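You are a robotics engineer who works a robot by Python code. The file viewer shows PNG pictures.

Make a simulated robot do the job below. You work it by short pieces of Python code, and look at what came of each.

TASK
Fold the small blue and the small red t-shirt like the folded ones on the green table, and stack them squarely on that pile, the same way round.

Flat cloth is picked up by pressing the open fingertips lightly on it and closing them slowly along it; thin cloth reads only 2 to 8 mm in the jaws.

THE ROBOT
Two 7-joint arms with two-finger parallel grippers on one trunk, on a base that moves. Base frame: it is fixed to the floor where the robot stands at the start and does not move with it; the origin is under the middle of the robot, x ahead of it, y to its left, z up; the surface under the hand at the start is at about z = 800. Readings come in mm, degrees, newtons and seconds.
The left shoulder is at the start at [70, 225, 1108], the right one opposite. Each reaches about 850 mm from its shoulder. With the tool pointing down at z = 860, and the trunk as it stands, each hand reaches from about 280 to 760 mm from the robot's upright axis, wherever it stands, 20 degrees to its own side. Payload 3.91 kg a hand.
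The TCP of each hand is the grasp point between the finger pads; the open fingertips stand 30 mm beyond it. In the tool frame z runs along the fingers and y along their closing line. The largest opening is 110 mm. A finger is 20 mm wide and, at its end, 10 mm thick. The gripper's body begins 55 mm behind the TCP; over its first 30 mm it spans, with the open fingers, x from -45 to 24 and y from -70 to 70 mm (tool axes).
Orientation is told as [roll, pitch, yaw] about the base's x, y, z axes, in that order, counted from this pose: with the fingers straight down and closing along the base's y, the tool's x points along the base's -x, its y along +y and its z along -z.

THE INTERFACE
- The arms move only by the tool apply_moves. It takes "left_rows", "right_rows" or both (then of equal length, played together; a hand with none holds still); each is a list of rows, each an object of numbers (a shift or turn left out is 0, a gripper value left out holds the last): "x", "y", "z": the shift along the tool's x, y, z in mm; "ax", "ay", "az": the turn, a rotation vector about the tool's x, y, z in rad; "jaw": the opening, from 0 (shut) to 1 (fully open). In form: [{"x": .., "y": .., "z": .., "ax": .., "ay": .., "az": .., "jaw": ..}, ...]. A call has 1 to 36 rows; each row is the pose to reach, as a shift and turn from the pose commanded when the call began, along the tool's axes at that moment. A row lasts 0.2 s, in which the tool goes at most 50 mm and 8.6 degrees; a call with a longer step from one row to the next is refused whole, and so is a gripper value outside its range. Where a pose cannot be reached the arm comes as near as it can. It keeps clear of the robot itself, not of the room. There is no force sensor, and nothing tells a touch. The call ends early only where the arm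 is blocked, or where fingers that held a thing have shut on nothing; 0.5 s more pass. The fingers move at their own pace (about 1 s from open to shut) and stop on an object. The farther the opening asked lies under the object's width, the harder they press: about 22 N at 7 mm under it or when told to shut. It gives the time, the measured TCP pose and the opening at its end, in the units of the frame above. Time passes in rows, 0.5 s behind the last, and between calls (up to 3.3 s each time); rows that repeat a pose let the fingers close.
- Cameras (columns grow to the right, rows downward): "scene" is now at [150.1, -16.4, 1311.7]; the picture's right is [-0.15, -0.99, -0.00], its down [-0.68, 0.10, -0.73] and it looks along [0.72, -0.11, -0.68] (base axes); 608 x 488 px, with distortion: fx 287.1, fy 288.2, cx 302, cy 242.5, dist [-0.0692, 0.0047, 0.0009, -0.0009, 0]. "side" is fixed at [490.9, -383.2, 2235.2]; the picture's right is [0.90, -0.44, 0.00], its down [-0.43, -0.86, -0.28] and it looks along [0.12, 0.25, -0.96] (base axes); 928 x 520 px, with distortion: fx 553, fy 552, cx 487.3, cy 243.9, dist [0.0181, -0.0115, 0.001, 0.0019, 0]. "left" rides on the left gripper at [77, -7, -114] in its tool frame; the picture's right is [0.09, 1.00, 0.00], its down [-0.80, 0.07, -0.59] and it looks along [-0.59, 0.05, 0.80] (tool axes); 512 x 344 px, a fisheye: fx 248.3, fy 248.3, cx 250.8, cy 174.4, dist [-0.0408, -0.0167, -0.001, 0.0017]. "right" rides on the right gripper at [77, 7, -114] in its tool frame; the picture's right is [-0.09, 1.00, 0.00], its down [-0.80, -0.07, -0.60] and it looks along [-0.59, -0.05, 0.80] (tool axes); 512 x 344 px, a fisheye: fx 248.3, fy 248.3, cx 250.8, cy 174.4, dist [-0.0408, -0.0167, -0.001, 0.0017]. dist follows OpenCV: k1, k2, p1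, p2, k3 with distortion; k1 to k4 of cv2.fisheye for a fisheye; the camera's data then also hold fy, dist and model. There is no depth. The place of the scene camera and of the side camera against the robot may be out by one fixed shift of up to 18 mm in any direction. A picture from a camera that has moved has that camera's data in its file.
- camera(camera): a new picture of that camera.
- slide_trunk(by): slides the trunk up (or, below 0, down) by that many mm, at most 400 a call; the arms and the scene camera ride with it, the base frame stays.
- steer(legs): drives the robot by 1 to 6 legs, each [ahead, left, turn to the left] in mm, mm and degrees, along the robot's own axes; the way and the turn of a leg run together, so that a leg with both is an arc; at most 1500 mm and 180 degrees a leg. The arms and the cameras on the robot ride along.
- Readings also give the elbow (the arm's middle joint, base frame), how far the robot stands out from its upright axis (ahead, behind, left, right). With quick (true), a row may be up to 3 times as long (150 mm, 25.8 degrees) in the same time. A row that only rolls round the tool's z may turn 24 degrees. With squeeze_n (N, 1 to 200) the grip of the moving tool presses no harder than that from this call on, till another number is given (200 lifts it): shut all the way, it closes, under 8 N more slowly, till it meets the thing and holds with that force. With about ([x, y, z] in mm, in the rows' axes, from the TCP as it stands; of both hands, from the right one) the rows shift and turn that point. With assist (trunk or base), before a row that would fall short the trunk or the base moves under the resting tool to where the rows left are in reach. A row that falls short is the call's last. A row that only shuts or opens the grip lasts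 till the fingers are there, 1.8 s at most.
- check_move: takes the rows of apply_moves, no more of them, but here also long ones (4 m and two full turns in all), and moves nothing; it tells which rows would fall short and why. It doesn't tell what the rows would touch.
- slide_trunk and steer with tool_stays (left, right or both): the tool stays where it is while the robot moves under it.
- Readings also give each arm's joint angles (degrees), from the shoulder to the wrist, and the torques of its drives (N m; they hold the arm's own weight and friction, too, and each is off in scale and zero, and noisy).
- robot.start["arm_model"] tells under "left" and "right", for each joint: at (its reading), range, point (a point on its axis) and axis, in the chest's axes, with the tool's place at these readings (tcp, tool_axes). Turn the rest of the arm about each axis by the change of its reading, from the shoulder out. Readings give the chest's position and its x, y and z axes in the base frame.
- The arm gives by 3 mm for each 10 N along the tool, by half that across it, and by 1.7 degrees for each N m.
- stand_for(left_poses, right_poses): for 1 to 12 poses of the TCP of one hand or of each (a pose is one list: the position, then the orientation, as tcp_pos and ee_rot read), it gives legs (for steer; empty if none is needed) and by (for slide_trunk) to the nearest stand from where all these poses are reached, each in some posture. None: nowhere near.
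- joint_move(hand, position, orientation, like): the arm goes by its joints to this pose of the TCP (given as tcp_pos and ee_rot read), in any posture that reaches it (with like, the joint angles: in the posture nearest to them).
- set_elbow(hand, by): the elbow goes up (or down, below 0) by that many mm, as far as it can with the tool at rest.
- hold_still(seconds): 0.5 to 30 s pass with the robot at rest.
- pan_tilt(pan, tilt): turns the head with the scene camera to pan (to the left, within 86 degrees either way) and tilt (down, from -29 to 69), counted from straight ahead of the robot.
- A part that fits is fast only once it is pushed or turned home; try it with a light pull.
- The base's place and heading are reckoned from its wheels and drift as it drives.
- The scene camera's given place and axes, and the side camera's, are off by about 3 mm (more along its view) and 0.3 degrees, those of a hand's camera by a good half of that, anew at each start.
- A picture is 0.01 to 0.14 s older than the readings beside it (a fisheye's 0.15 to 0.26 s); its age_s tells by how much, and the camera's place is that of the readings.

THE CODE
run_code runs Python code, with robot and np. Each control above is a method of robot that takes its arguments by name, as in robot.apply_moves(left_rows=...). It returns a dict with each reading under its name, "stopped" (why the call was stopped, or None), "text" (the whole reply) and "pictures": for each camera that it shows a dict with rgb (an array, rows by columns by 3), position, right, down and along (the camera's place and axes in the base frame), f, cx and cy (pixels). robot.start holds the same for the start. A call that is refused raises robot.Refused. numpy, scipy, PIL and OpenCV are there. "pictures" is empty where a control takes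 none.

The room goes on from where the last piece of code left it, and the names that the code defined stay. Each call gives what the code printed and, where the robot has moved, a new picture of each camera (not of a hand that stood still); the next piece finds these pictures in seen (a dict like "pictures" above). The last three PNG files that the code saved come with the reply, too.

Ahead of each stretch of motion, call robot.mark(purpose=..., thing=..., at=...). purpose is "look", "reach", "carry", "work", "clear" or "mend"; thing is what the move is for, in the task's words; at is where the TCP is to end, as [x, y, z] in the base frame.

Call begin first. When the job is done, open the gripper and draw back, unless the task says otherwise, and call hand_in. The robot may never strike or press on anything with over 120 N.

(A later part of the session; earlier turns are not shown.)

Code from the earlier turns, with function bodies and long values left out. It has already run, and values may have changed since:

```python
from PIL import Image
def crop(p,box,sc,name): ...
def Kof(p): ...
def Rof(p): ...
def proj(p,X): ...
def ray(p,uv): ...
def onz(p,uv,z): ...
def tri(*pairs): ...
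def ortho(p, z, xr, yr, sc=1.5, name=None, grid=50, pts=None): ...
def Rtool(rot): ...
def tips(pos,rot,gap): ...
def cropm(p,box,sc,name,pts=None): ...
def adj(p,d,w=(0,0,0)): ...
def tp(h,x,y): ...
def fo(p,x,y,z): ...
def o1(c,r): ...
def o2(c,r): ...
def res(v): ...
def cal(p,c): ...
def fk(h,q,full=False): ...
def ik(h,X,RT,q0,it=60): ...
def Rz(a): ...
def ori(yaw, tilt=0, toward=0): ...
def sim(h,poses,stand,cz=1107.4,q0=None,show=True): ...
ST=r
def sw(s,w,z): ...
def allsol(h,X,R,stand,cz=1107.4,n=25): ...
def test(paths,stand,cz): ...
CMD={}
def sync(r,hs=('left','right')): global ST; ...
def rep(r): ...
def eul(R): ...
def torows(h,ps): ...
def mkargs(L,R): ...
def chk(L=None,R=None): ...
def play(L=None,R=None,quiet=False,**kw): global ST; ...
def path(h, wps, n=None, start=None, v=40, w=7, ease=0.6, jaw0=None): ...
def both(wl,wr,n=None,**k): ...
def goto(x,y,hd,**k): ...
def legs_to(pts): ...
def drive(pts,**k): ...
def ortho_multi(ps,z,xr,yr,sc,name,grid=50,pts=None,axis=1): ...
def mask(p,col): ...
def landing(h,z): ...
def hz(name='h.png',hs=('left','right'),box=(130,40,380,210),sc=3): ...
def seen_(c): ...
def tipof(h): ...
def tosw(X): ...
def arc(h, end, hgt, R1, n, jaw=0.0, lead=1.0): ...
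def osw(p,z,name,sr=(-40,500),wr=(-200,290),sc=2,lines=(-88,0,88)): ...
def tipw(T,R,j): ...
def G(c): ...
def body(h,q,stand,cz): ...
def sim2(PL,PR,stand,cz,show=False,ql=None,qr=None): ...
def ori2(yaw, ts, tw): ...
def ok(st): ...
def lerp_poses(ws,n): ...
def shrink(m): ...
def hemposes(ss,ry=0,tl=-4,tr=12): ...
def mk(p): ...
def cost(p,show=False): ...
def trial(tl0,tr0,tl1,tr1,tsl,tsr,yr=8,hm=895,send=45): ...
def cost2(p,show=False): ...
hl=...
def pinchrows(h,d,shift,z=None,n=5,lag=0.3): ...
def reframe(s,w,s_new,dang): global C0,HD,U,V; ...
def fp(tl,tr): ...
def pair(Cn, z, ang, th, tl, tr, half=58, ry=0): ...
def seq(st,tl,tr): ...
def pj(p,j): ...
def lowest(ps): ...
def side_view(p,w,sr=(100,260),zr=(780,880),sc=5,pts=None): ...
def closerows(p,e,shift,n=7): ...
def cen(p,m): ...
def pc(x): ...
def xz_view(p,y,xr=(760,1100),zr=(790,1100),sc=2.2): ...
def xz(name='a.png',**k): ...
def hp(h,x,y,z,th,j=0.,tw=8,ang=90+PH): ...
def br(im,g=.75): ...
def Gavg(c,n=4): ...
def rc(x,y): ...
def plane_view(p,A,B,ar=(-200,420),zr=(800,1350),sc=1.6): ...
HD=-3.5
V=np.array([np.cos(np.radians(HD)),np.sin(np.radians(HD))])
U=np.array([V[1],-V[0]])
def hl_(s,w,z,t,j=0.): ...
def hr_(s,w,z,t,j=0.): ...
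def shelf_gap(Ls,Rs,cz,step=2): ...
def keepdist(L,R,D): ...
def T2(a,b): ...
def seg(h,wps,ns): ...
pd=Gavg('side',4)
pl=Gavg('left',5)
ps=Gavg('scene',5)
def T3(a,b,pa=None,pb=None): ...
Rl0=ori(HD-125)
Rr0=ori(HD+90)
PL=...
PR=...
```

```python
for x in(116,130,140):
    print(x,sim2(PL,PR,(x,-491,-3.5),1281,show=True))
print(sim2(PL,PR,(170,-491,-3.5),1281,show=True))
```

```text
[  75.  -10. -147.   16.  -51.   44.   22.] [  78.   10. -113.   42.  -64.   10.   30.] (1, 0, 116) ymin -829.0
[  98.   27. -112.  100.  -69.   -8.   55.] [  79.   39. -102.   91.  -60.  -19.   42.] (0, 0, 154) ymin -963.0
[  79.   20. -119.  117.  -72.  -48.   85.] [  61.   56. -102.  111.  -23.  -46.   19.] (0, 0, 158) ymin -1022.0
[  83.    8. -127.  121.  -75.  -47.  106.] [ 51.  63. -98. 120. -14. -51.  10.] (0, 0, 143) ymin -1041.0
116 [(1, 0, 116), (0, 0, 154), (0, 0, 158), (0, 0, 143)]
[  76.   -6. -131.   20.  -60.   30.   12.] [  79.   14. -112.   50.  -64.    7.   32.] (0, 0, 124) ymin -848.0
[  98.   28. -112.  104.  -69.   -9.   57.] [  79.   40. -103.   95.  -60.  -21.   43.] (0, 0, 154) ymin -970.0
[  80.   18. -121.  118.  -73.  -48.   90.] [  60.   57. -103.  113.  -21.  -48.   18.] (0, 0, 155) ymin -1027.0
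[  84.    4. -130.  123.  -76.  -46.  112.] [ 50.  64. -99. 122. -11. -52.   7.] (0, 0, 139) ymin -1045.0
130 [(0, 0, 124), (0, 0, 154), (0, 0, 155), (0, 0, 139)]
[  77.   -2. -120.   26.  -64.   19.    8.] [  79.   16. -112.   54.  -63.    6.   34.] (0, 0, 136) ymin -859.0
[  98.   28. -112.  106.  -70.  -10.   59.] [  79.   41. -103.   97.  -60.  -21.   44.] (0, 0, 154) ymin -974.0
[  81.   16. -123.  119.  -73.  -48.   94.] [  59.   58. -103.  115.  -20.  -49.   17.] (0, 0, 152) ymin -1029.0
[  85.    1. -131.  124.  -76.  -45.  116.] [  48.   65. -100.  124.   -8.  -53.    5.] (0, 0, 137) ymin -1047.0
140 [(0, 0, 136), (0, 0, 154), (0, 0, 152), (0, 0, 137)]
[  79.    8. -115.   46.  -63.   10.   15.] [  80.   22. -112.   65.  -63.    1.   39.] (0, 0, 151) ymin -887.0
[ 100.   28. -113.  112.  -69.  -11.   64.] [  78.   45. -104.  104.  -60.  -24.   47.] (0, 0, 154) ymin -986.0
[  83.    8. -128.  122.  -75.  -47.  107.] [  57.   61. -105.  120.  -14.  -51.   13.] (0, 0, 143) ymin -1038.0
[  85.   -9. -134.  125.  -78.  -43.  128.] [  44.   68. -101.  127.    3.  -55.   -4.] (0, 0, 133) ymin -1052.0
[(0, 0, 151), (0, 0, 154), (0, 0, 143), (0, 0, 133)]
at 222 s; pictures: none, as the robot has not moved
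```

```python
robot.mark(purpose="reach",thing="far sleeve and far hem corner of the small red t-shirt",at=[float(v) for v in sw(133,228,870)])
drive([(167,-494.5,-3.5)])
L,Rr=both([tipw(sw(134,228,845),Rl0,.31)],[tipw(sw(394,152,848),Rr0,.31)],n=6)
chk(L,Rr);play(L,Rr)
pl=Gavg('left',3);ps=Gavg('scene',3);pr=Gavg('right',3)
osw(ps,803,'b.png',sr=(-30,480),wr=(-140,280),sc=2,lines=(-86,0,86))
hl(802)
```

```text
t 223.4 stopped None base [166.2, -496.2, -3.7] chest [172.5, -495.9, 1280.7]
left [714.7, -420.1, 899.0] [-11.9, -0.5, -101.1] gap 36.6 d [0. 0. 0.] q [95, 7, -130, 62, -64, 32, 48] el [549.0, -271.0, 1296.0]
right [651.1, -696.0, 896.0] [20.0, 0.0, 93.9] gap 34.0 d [0. 0. 0.] q [94, 16, -127, 68, -72, 30, 42] el [508.0, -812.0, 1290.0]
every row is in reach
t 225.8 stopped None base [166.1, -496.2, -3.7] chest [171.4, -495.8, 1279.8]
left [759.9, -412.6, 875.5] [0.2, 0.1, -121.2] gap 33.7 d [-0.8 -0.6  0.5] q [92, 11, -127, 60, -58, 18, 27] el [549.0, -254.0, 1276.0]
right [702.7, -676.1, 878.8] [0.0, 0.1, 94.0] gap 34.0 d [0.6 0.4 0.8] q [93, 21, -124, 75, -59, 11, 49] el [500.0, -833.0, 1286.0]
EXTRA ["left joints allow a turn about the tool's z of: [210.0, -170.0]", "right joints allow a turn about the tool's z of: [140.0, -230.0]"]
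at 226 s; pictures: scene, right, left, side, b.png, h.png
```

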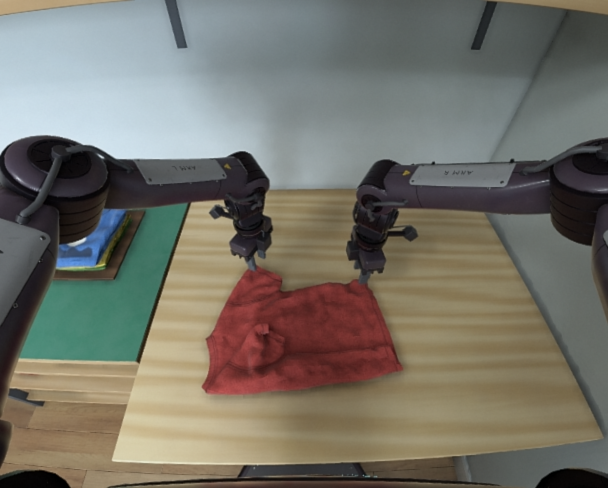

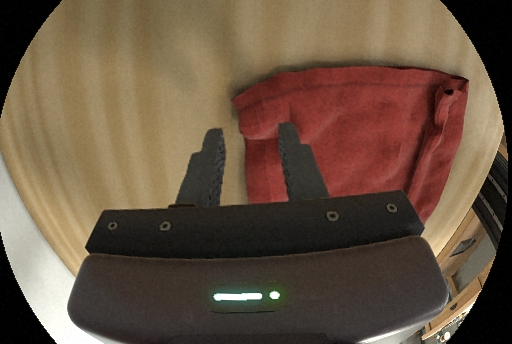

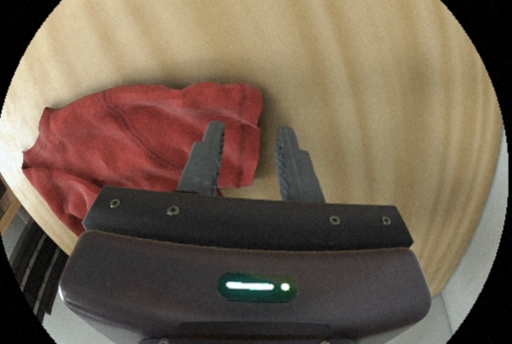

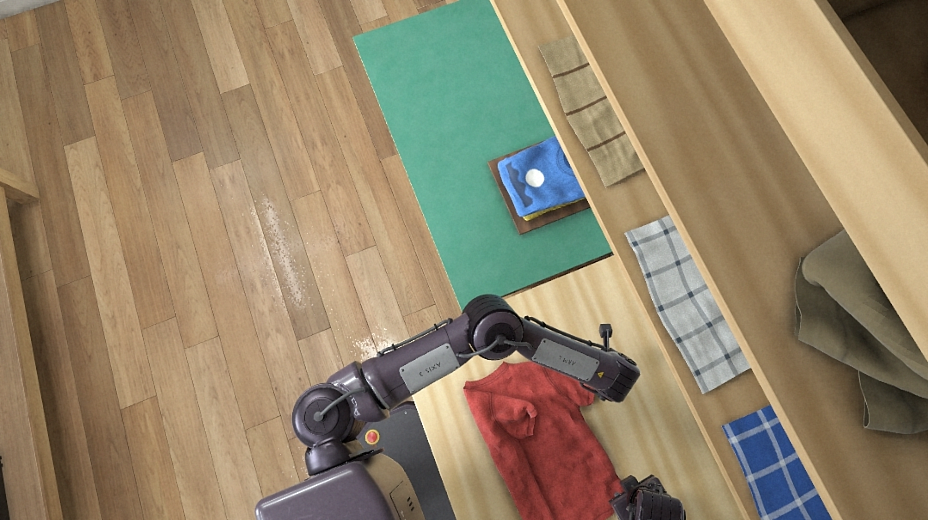

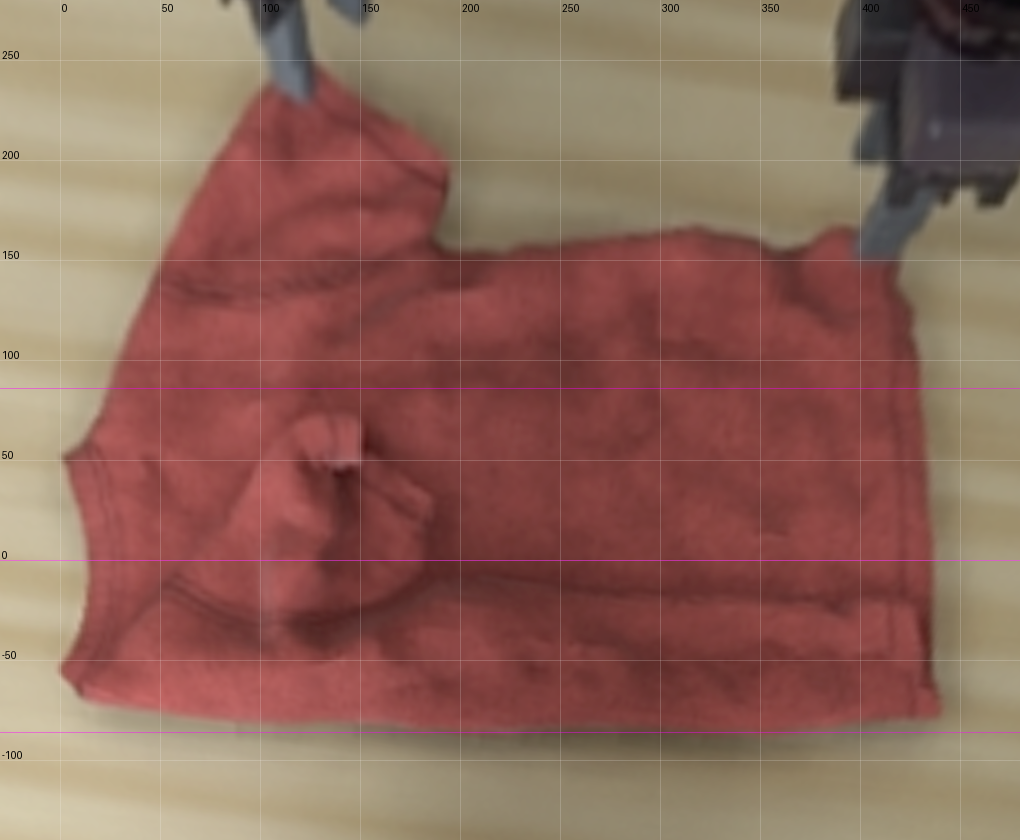

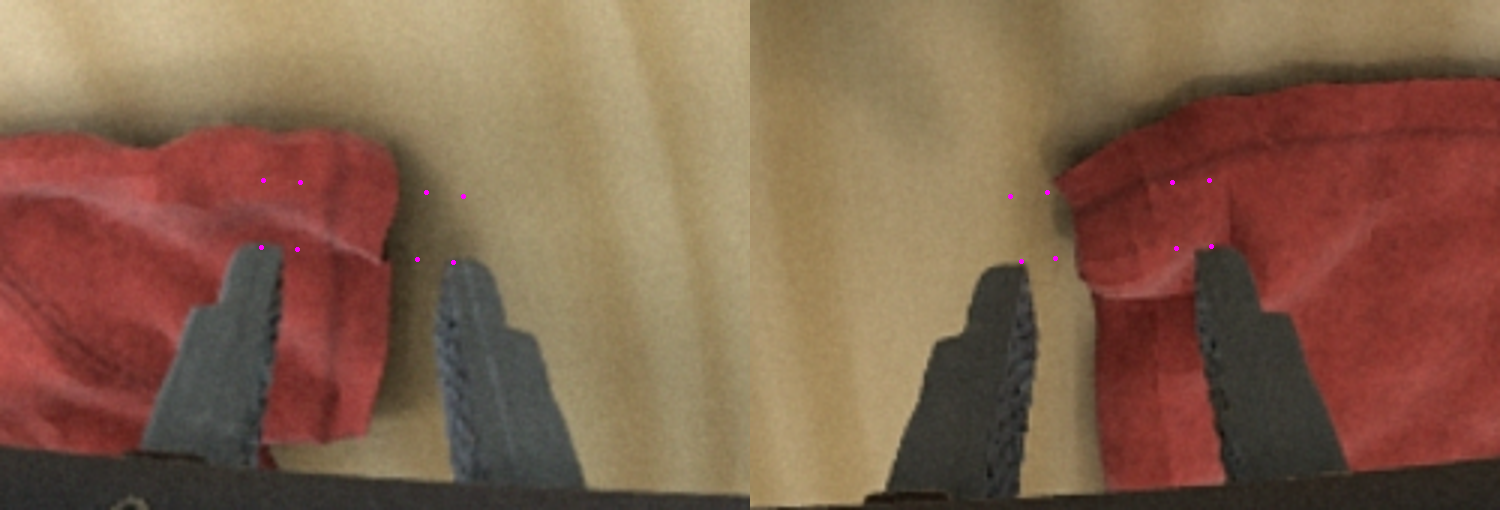

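```python
dl=-(np.cos(np.radians(55))*U+np.sin(np.radians(55))*V);dr=-V
Xl=CMD['left'][0].copy();Xl[:2]+=dl*13;Xl[2]=829
Xr=CMD['right'][0].copy();Xr[:2]+=dr*10-U*5;Xr[2]=829
print(tosw(Xl),tosw(Xr))
L,Rr=both([(Xl+[0,0,22],None,None),(Xl,None,None)],[(Xr+[0,0,25],None,None),(Xr,None,None)],n=6,ease=.7)
robot.mark(purpose="reach",thing="far sleeve and far hem corner of the small red t-shirt",at=[float(v) for v in Xl])
play(L,Rr)
hz('h.png')
```

```text
[126.5 217.4] [389. 142.]
t 227.4 stopped None base [166.2, -496.2, -3.7] chest [169.7, -495.7, 1281.8]
left [749.3, -405.6, 832.4] [0.4, 0.2, -121.2] gap 33.7 d [-0.3 -0.3  3.4] q [85, 11, -124, 57, -56, 13, 24] el [546.0, -251.0, 1244.0]
right [692.3, -672.1, 832.4] [-0.1, 0.1, 94.0] gap 34.0 d [0.5 0.  3.4] q [87, 19, -125, 72, -55, 8, 48] el [503.0, -824.0, 1257.0]
EXTRA ["left joints allow a turn about the tool's z of: [210.0, -180.0]", "right joints allow a turn about the tool's z of: [140.0, -230.0]"]
at 227 s; pictures: scene, right, left, side, h.png
```

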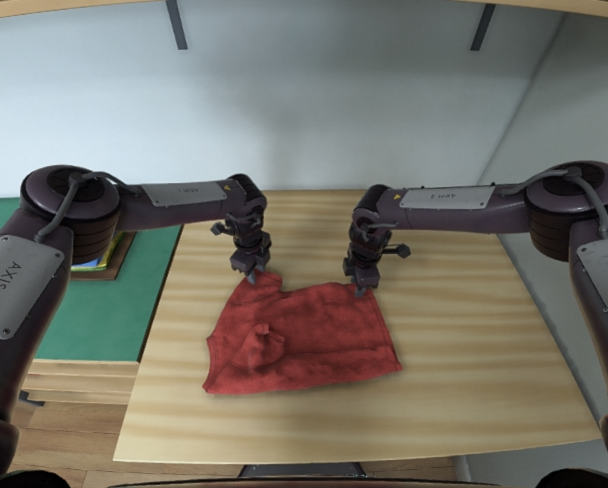

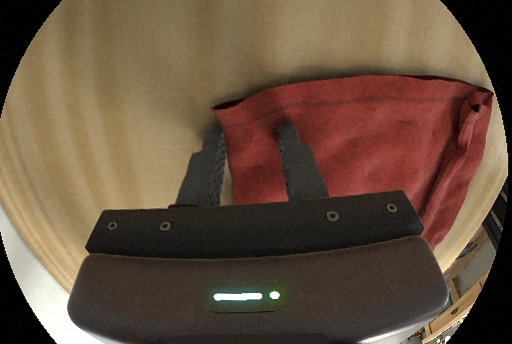

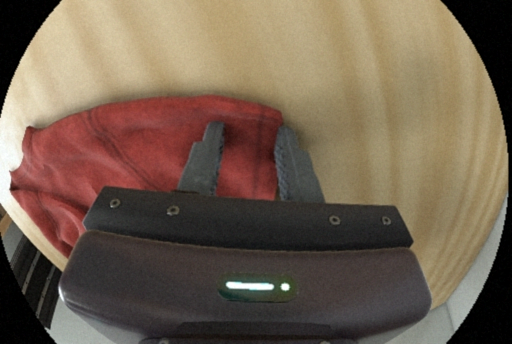

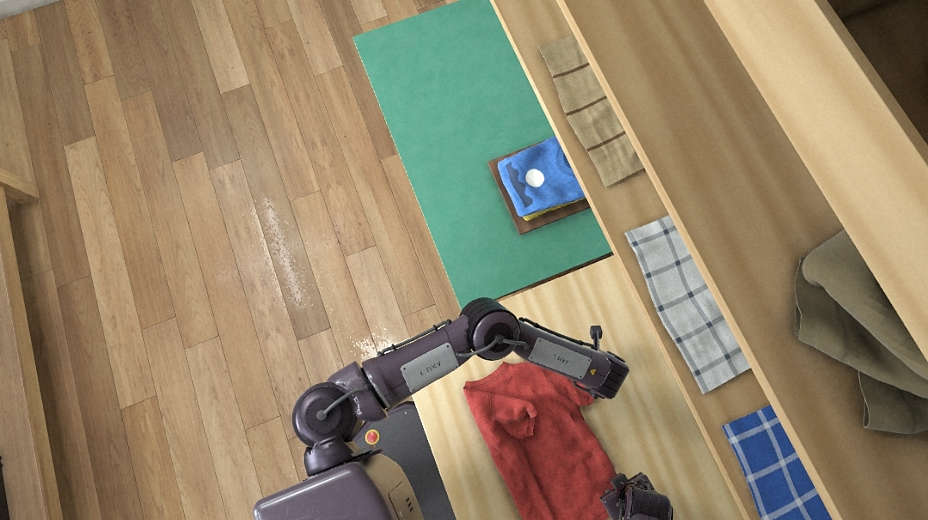

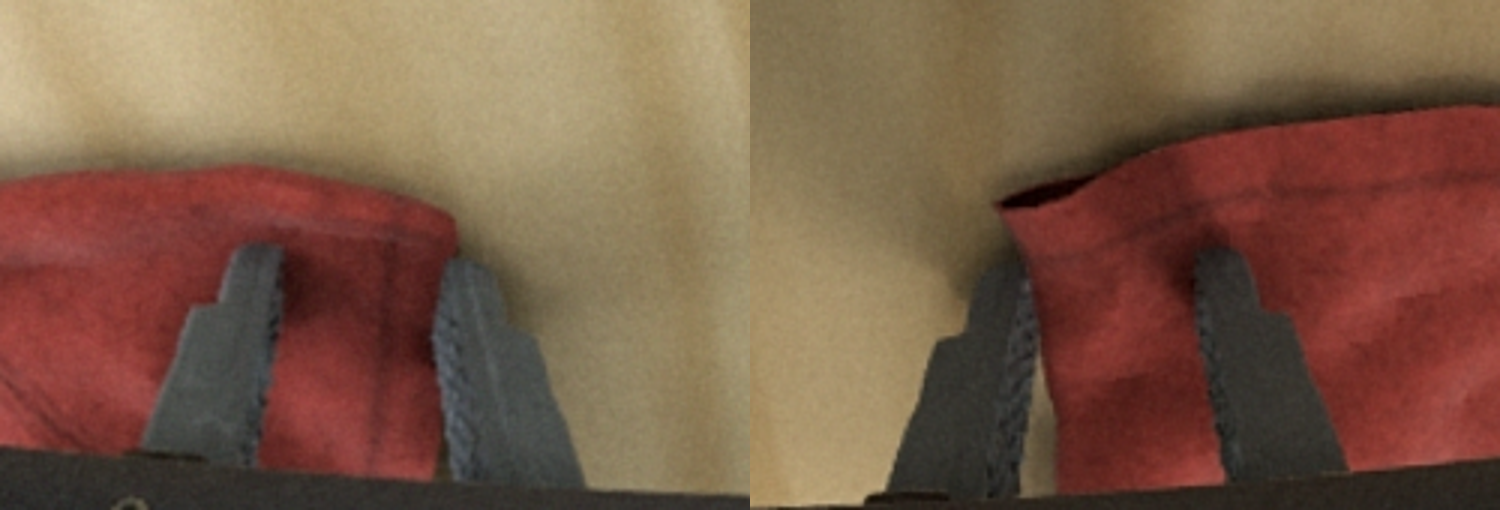

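```python
L=pinchrows('left',dl,14);Rr=pinchrows('right',dr,14)
play(L,Rr)
hz('h.png')
osw(Gavg('scene',3),803,'b.png',sr=(-30,480),wr=(-140,280),sc=2,lines=(-86,0,86))
print(tosw(tipof('left')),tosw(tipof('right')))
```

```text
t 229.0 stopped None base [166.2, -496.2, -3.7] chest [170.0, -495.7, 1281.5]
left [738.5, -398.6, 832.5] [0.4, -0.2, -121.2] gap 5.0 d [ 0.9 -0.6  3.5] q [86, 14, -124, 62, -56, 11, 25] el [545.0, -236.0, 1248.0]
right [679.7, -672.6, 832.5] [-0.5, 0.0, 93.6] gap 5.6 d [1.9 0.5 3.5] q [88, 21, -124, 76, -55, 5, 50] el [499.0, -835.0, 1259.0]
EXTRA ["left joints allow a turn about the tool's z of: [210.0, -170.0]", "right joints allow a turn about the tool's z of: [140.0, -230.0]"]
[118.5 205.9] [389. 128.]
at 229 s; pictures: scene, right, left, side, h.png, b.png
```

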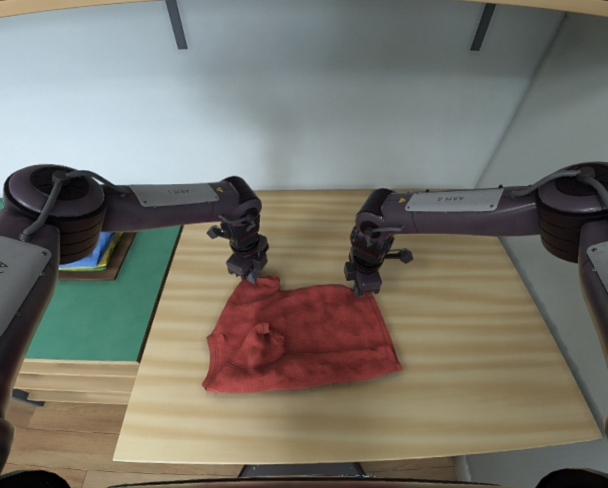

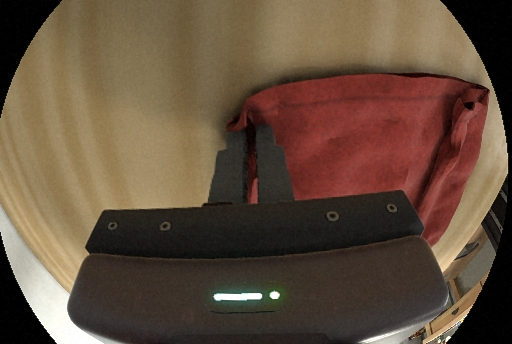

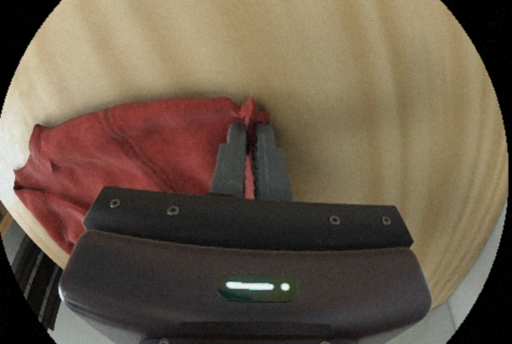

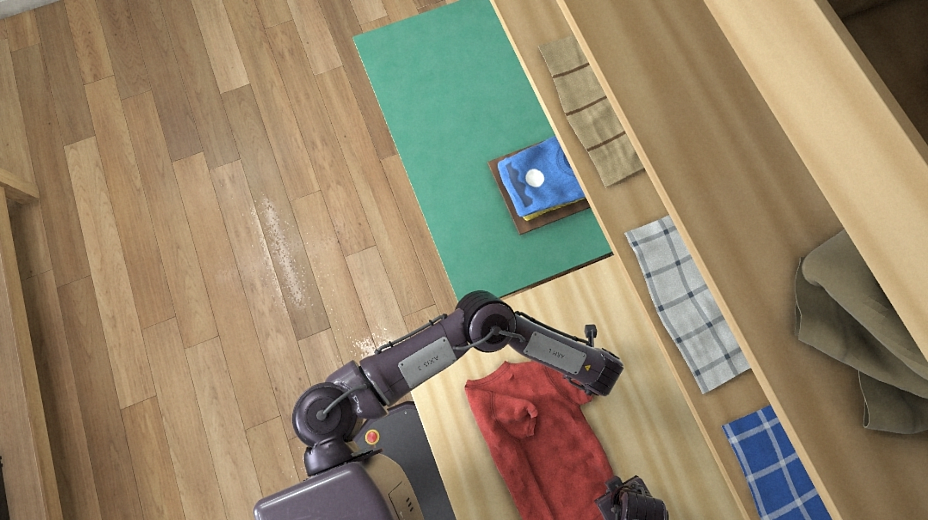

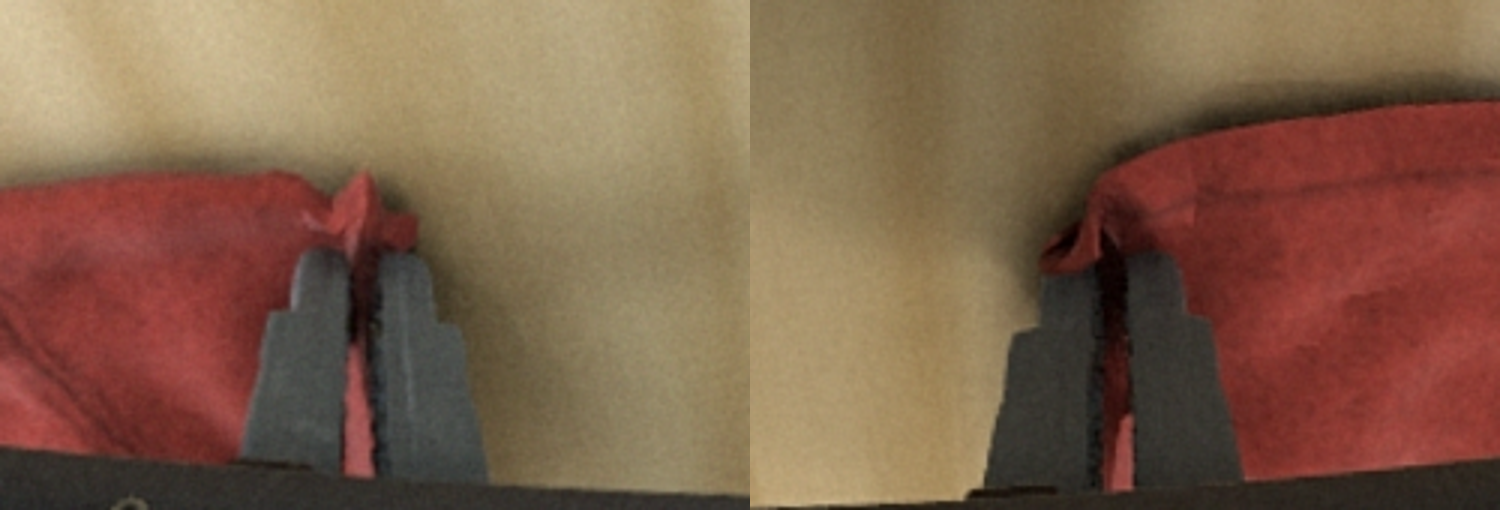

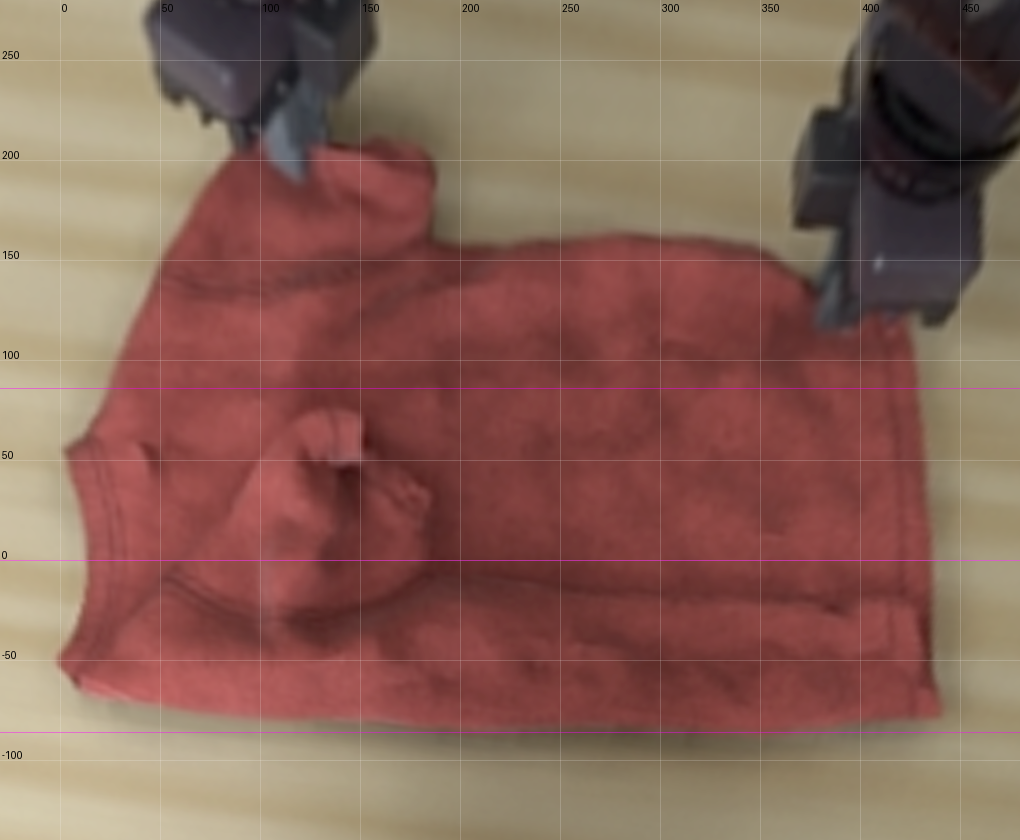

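```python
Rl1=ori(HD-62,24,HD+28);Rr1=ori(HD+90,34,HD)
L=arc('left',sw(120,-6,838),82,Rl1,18)
Rr=arc('right',sw(394,70,824),20,Rr1,18)
r=chk(L,Rr)
for a,b in zip(L[::3],Rr[::3]): print(tosw(a[0]+30*a[1][:,2]),round((a[0]+30*a[1][:,2])[2]),tosw(b[0]+30*b[1][:,2]),round((b[0]+30*b[1][:,2])[2]))
QL=ST['left_joint angles'];QR=ST['right_joint angles']
print(sim2(L[::3]+L[-1:],Rr[::3]+Rr[-1:],(166,-496,-3.7),1281,show=True))
```

```text
every row is in reach
[118.5 203.8] 808 [389.  127.4] 801
[118.7 185.9] 844 [389.5 122.5] 812
[119.  141.5] 885 [390.5 110.4] 825
[119.4  78.5] 902 [392.   93.1] 834
[119.8  25.6] 886 [393.3  78.7] 833
[120.   -0.3] 855 [393.9  71.6] 828
[  80.   17. -111.   60.  -64.    3.   20.] [  79.   24. -111.   73.  -63.   -3.   42.] (0, 0, 164) ymin -906.0
[  83.   24. -107.   75.  -67.   -5.   34.] [  77.   30. -105.   81.  -63.  -12.   43.] (0, 0, 170) ymin -932.0
[  90.   29. -110.   95.  -69.  -11.   60.] [  74.   37. -101.   92.  -61.  -22.   44.] (0, 0, 167) ymin -962.0
[  96.   28. -116.  112.  -70.  -17.   90.] [ 70.  44. -97. 103. -57. -33.  42.] (0, 0, 159) ymin -990.0
[  98.   19. -122.  119.  -72.  -23.  120.] [ 63.  50. -95. 110. -48. -43.  36.] (0, 0, 147) ymin -1011.0
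[  93.   10. -126.  118.  -74.  -28.  140.] [ 56.  54. -93. 113. -34. -49.  24.] (0, 0, 129) ymin -1023.0
[  90.    7. -127.  115.  -76.  -30.  146.] [ 51.  55. -91. 114. -26. -51.  17.] (0, 0, 115) ymin -1026.0
[(0, 0, 164), (0, 0, 170), (0, 0, 167), (0, 0, 159), (0, 0, 147), (0, 0, 129), (0, 0, 115)]
at 229 s; pictures: scene, side
```

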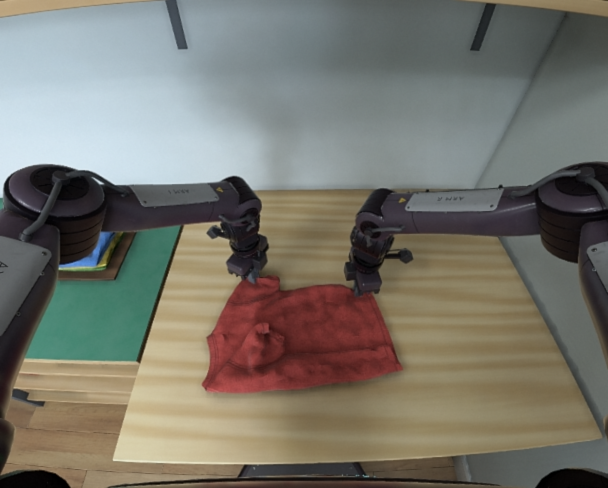

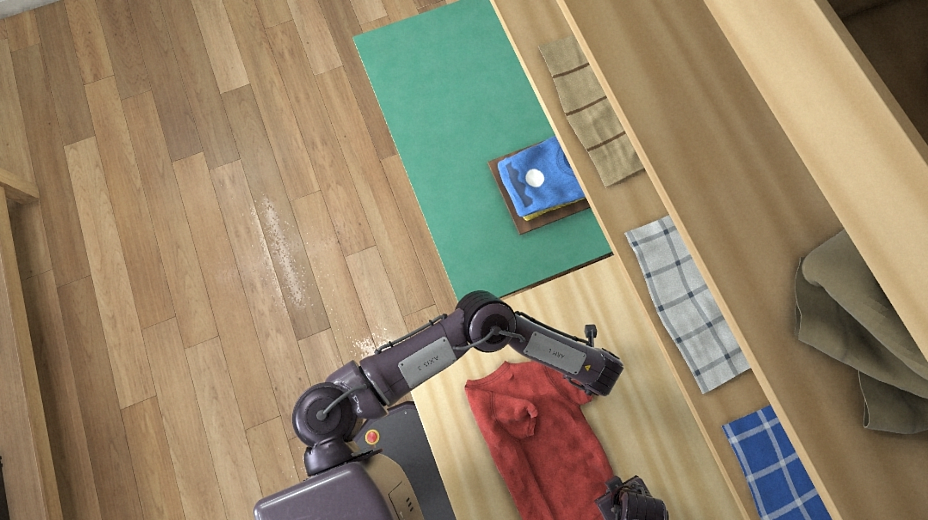

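```python
robot.mark(purpose="work",thing="fold the far side of the small red t-shirt",at=[float(v) for v in L[-1][0]])
play(L,Rr)
pl=Gavg('left',3);ps=Gavg('scene',3);pr=Gavg('right',3)
osw(ps,808,'b.png',sr=(-30,480),wr=(-140,200),sc=2,lines=(-86,0,86))
Image.fromarray(np.concatenate([np.array(osw(pl,808,None,sr=(-30,250),wr=(-140,200),sc=2,lines=(-86,0,86))),np.array(osw(pr,808,None,sr=(250,480),wr=(-140,200),sc=2,lines=(-86,0,86)))],1)).save('c.png')
```

```text
t 233.7 stopped None base [166.1, -496.2, -3.7] chest [169.5, -496.4, 1281.0]
left [516.0, -419.5, 865.8] [24.2, -0.3, -58.3] gap 4.6 d [0.1 0.5 0.4] q [90, 7, -128, 116, -76, -30, 148] el [549.0, -274.0, 1269.0]
right [604.3, -682.7, 849.4] [-34.1, 0.0, 93.8] gap 3.3 d [0.7 0.3 0.5] q [80, 49, -124, 115, -24, -47, 36] el [412.0, -951.0, 1234.0]
EXTRA ["left joints allow a turn about the tool's z of: [330.0, -20.0]", "right joints allow a turn about the tool's z of: [280.0, -220.0]"]
at 234 s; pictures: scene, right, left, side, b.png, c.png
```

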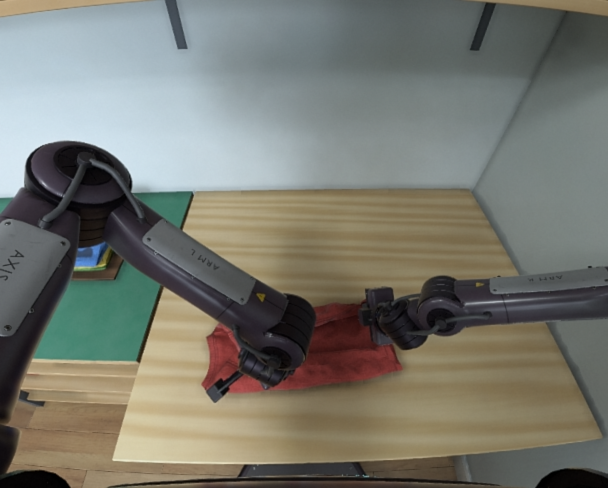

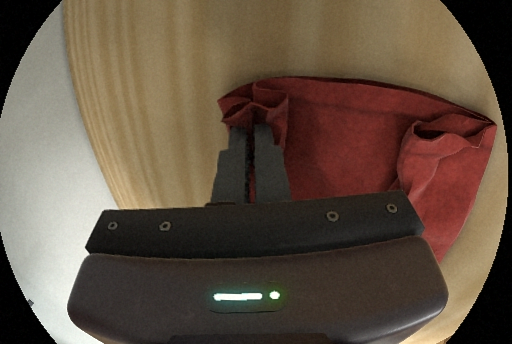

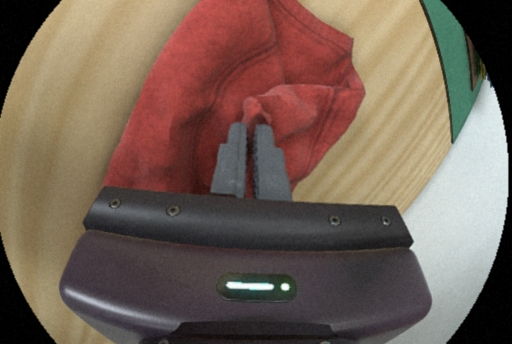

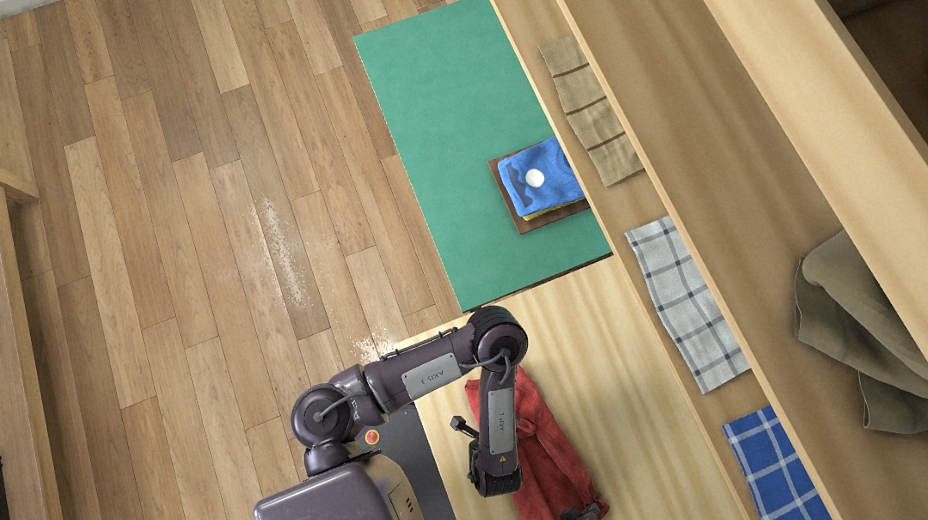

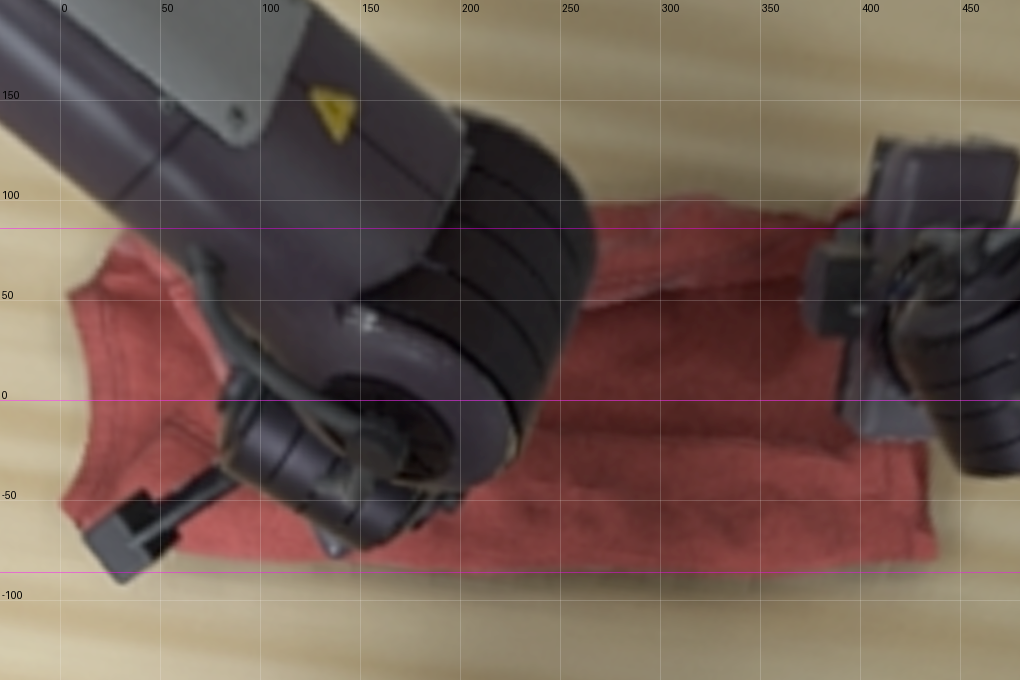

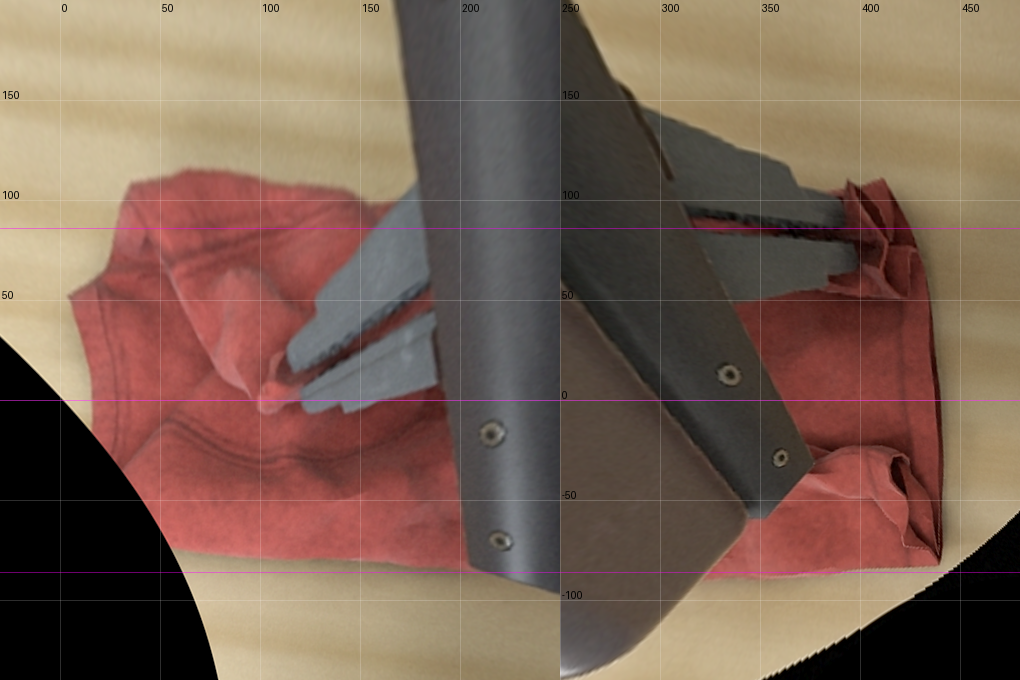

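```python
pd=Gavg('side',6)
osw(pd,808,'b.png',sr=(-30,480),wr=(-140,200),sc=2,lines=(-86,0,86))
cropm(pr,(190,50,510,230),3,'h.png')
```

```text
at 234 s; pictures: b.png, h.png
```

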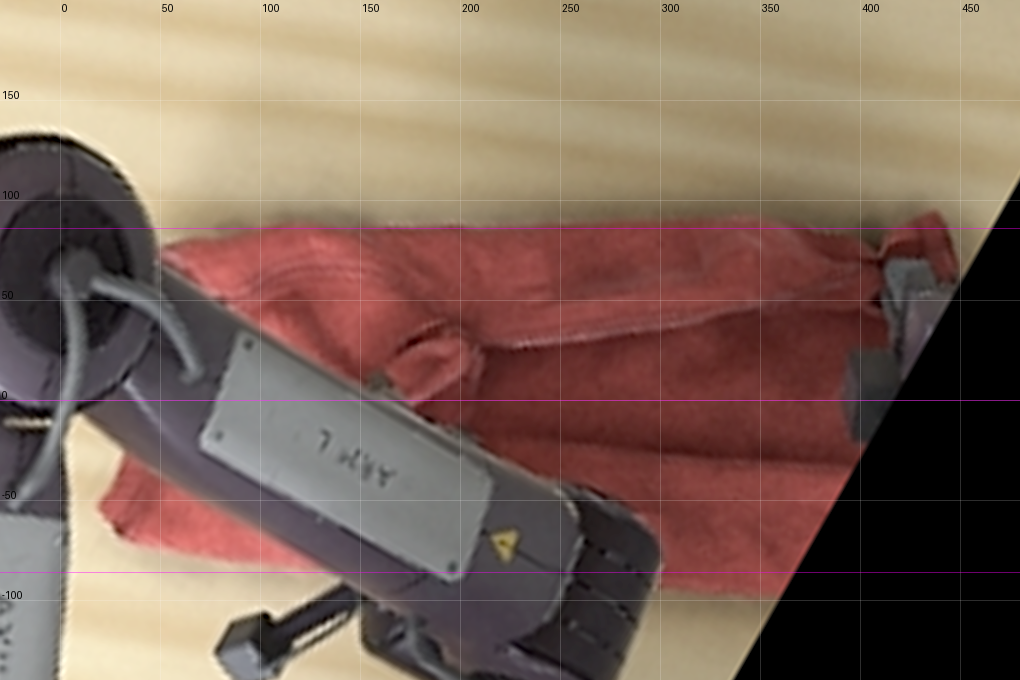

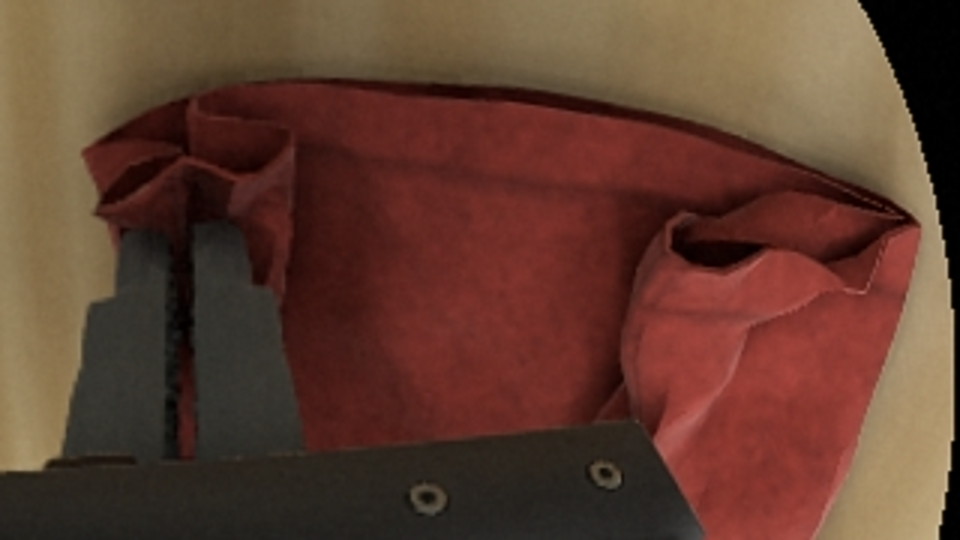

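```python
L,Rr=both([tipw(sw(121,-20,838),Rl1,0)],[tipw(sw(396,52,832),Rr1,0),tipw(sw(398,35,826),Rr1,0)],n=5)
chk(L,Rr);play(L,Rr)
pl=Gavg('left',3);ps=Gavg('scene',3);pr=Gavg('right',3);pd=Gavg('side',4)
Image.fromarray(np.concatenate([np.array(osw(q,808,None,sr=(-30,480),wr=(-140,160),sc=2,lines=(-86,0,86))) for q in(ps,pd)],0)).save('b.png')
Image.fromarray(np.concatenate([np.array(osw(pl,808,None,sr=(-30,250),wr=(-140,200),sc=2,lines=(-86,0,86))),np.array(osw(pr,808,None,sr=(250,480),wr=(-140,200),sc=2,lines=(-86,0,86)))],1)).save('c.png')
cropm(pr,(190,50,510,230),3,'h.png')
```

```text
every row is in reach
t 235.1 stopped None base [166.1, -496.2, -3.7] chest [168.8, -497.1, 1280.8]
left [501.7, -422.1, 866.0] [24.2, -0.3, -58.4] gap 4.6 d [-0.3 -0.2  0.6] q [92, 3, -130, 118, -75, -29, 152] el [549.0, -293.0, 1277.0]
right [569.1, -689.5, 851.4] [-34.1, -0.1, 93.8] gap 3.3 d [ 0.2 -0.2  0.5] q [77, 54, -125, 121, -18, -51, 29] el [387.0, -969.0, 1228.0]
EXTRA ["left joints allow a turn about the tool's z of: [180.0, -20.0]", "right joints allow a turn about the tool's z of: [280.0, -220.0]"]
at 235 s; pictures: scene, right, left, side, b.png, c.png, h.png
```

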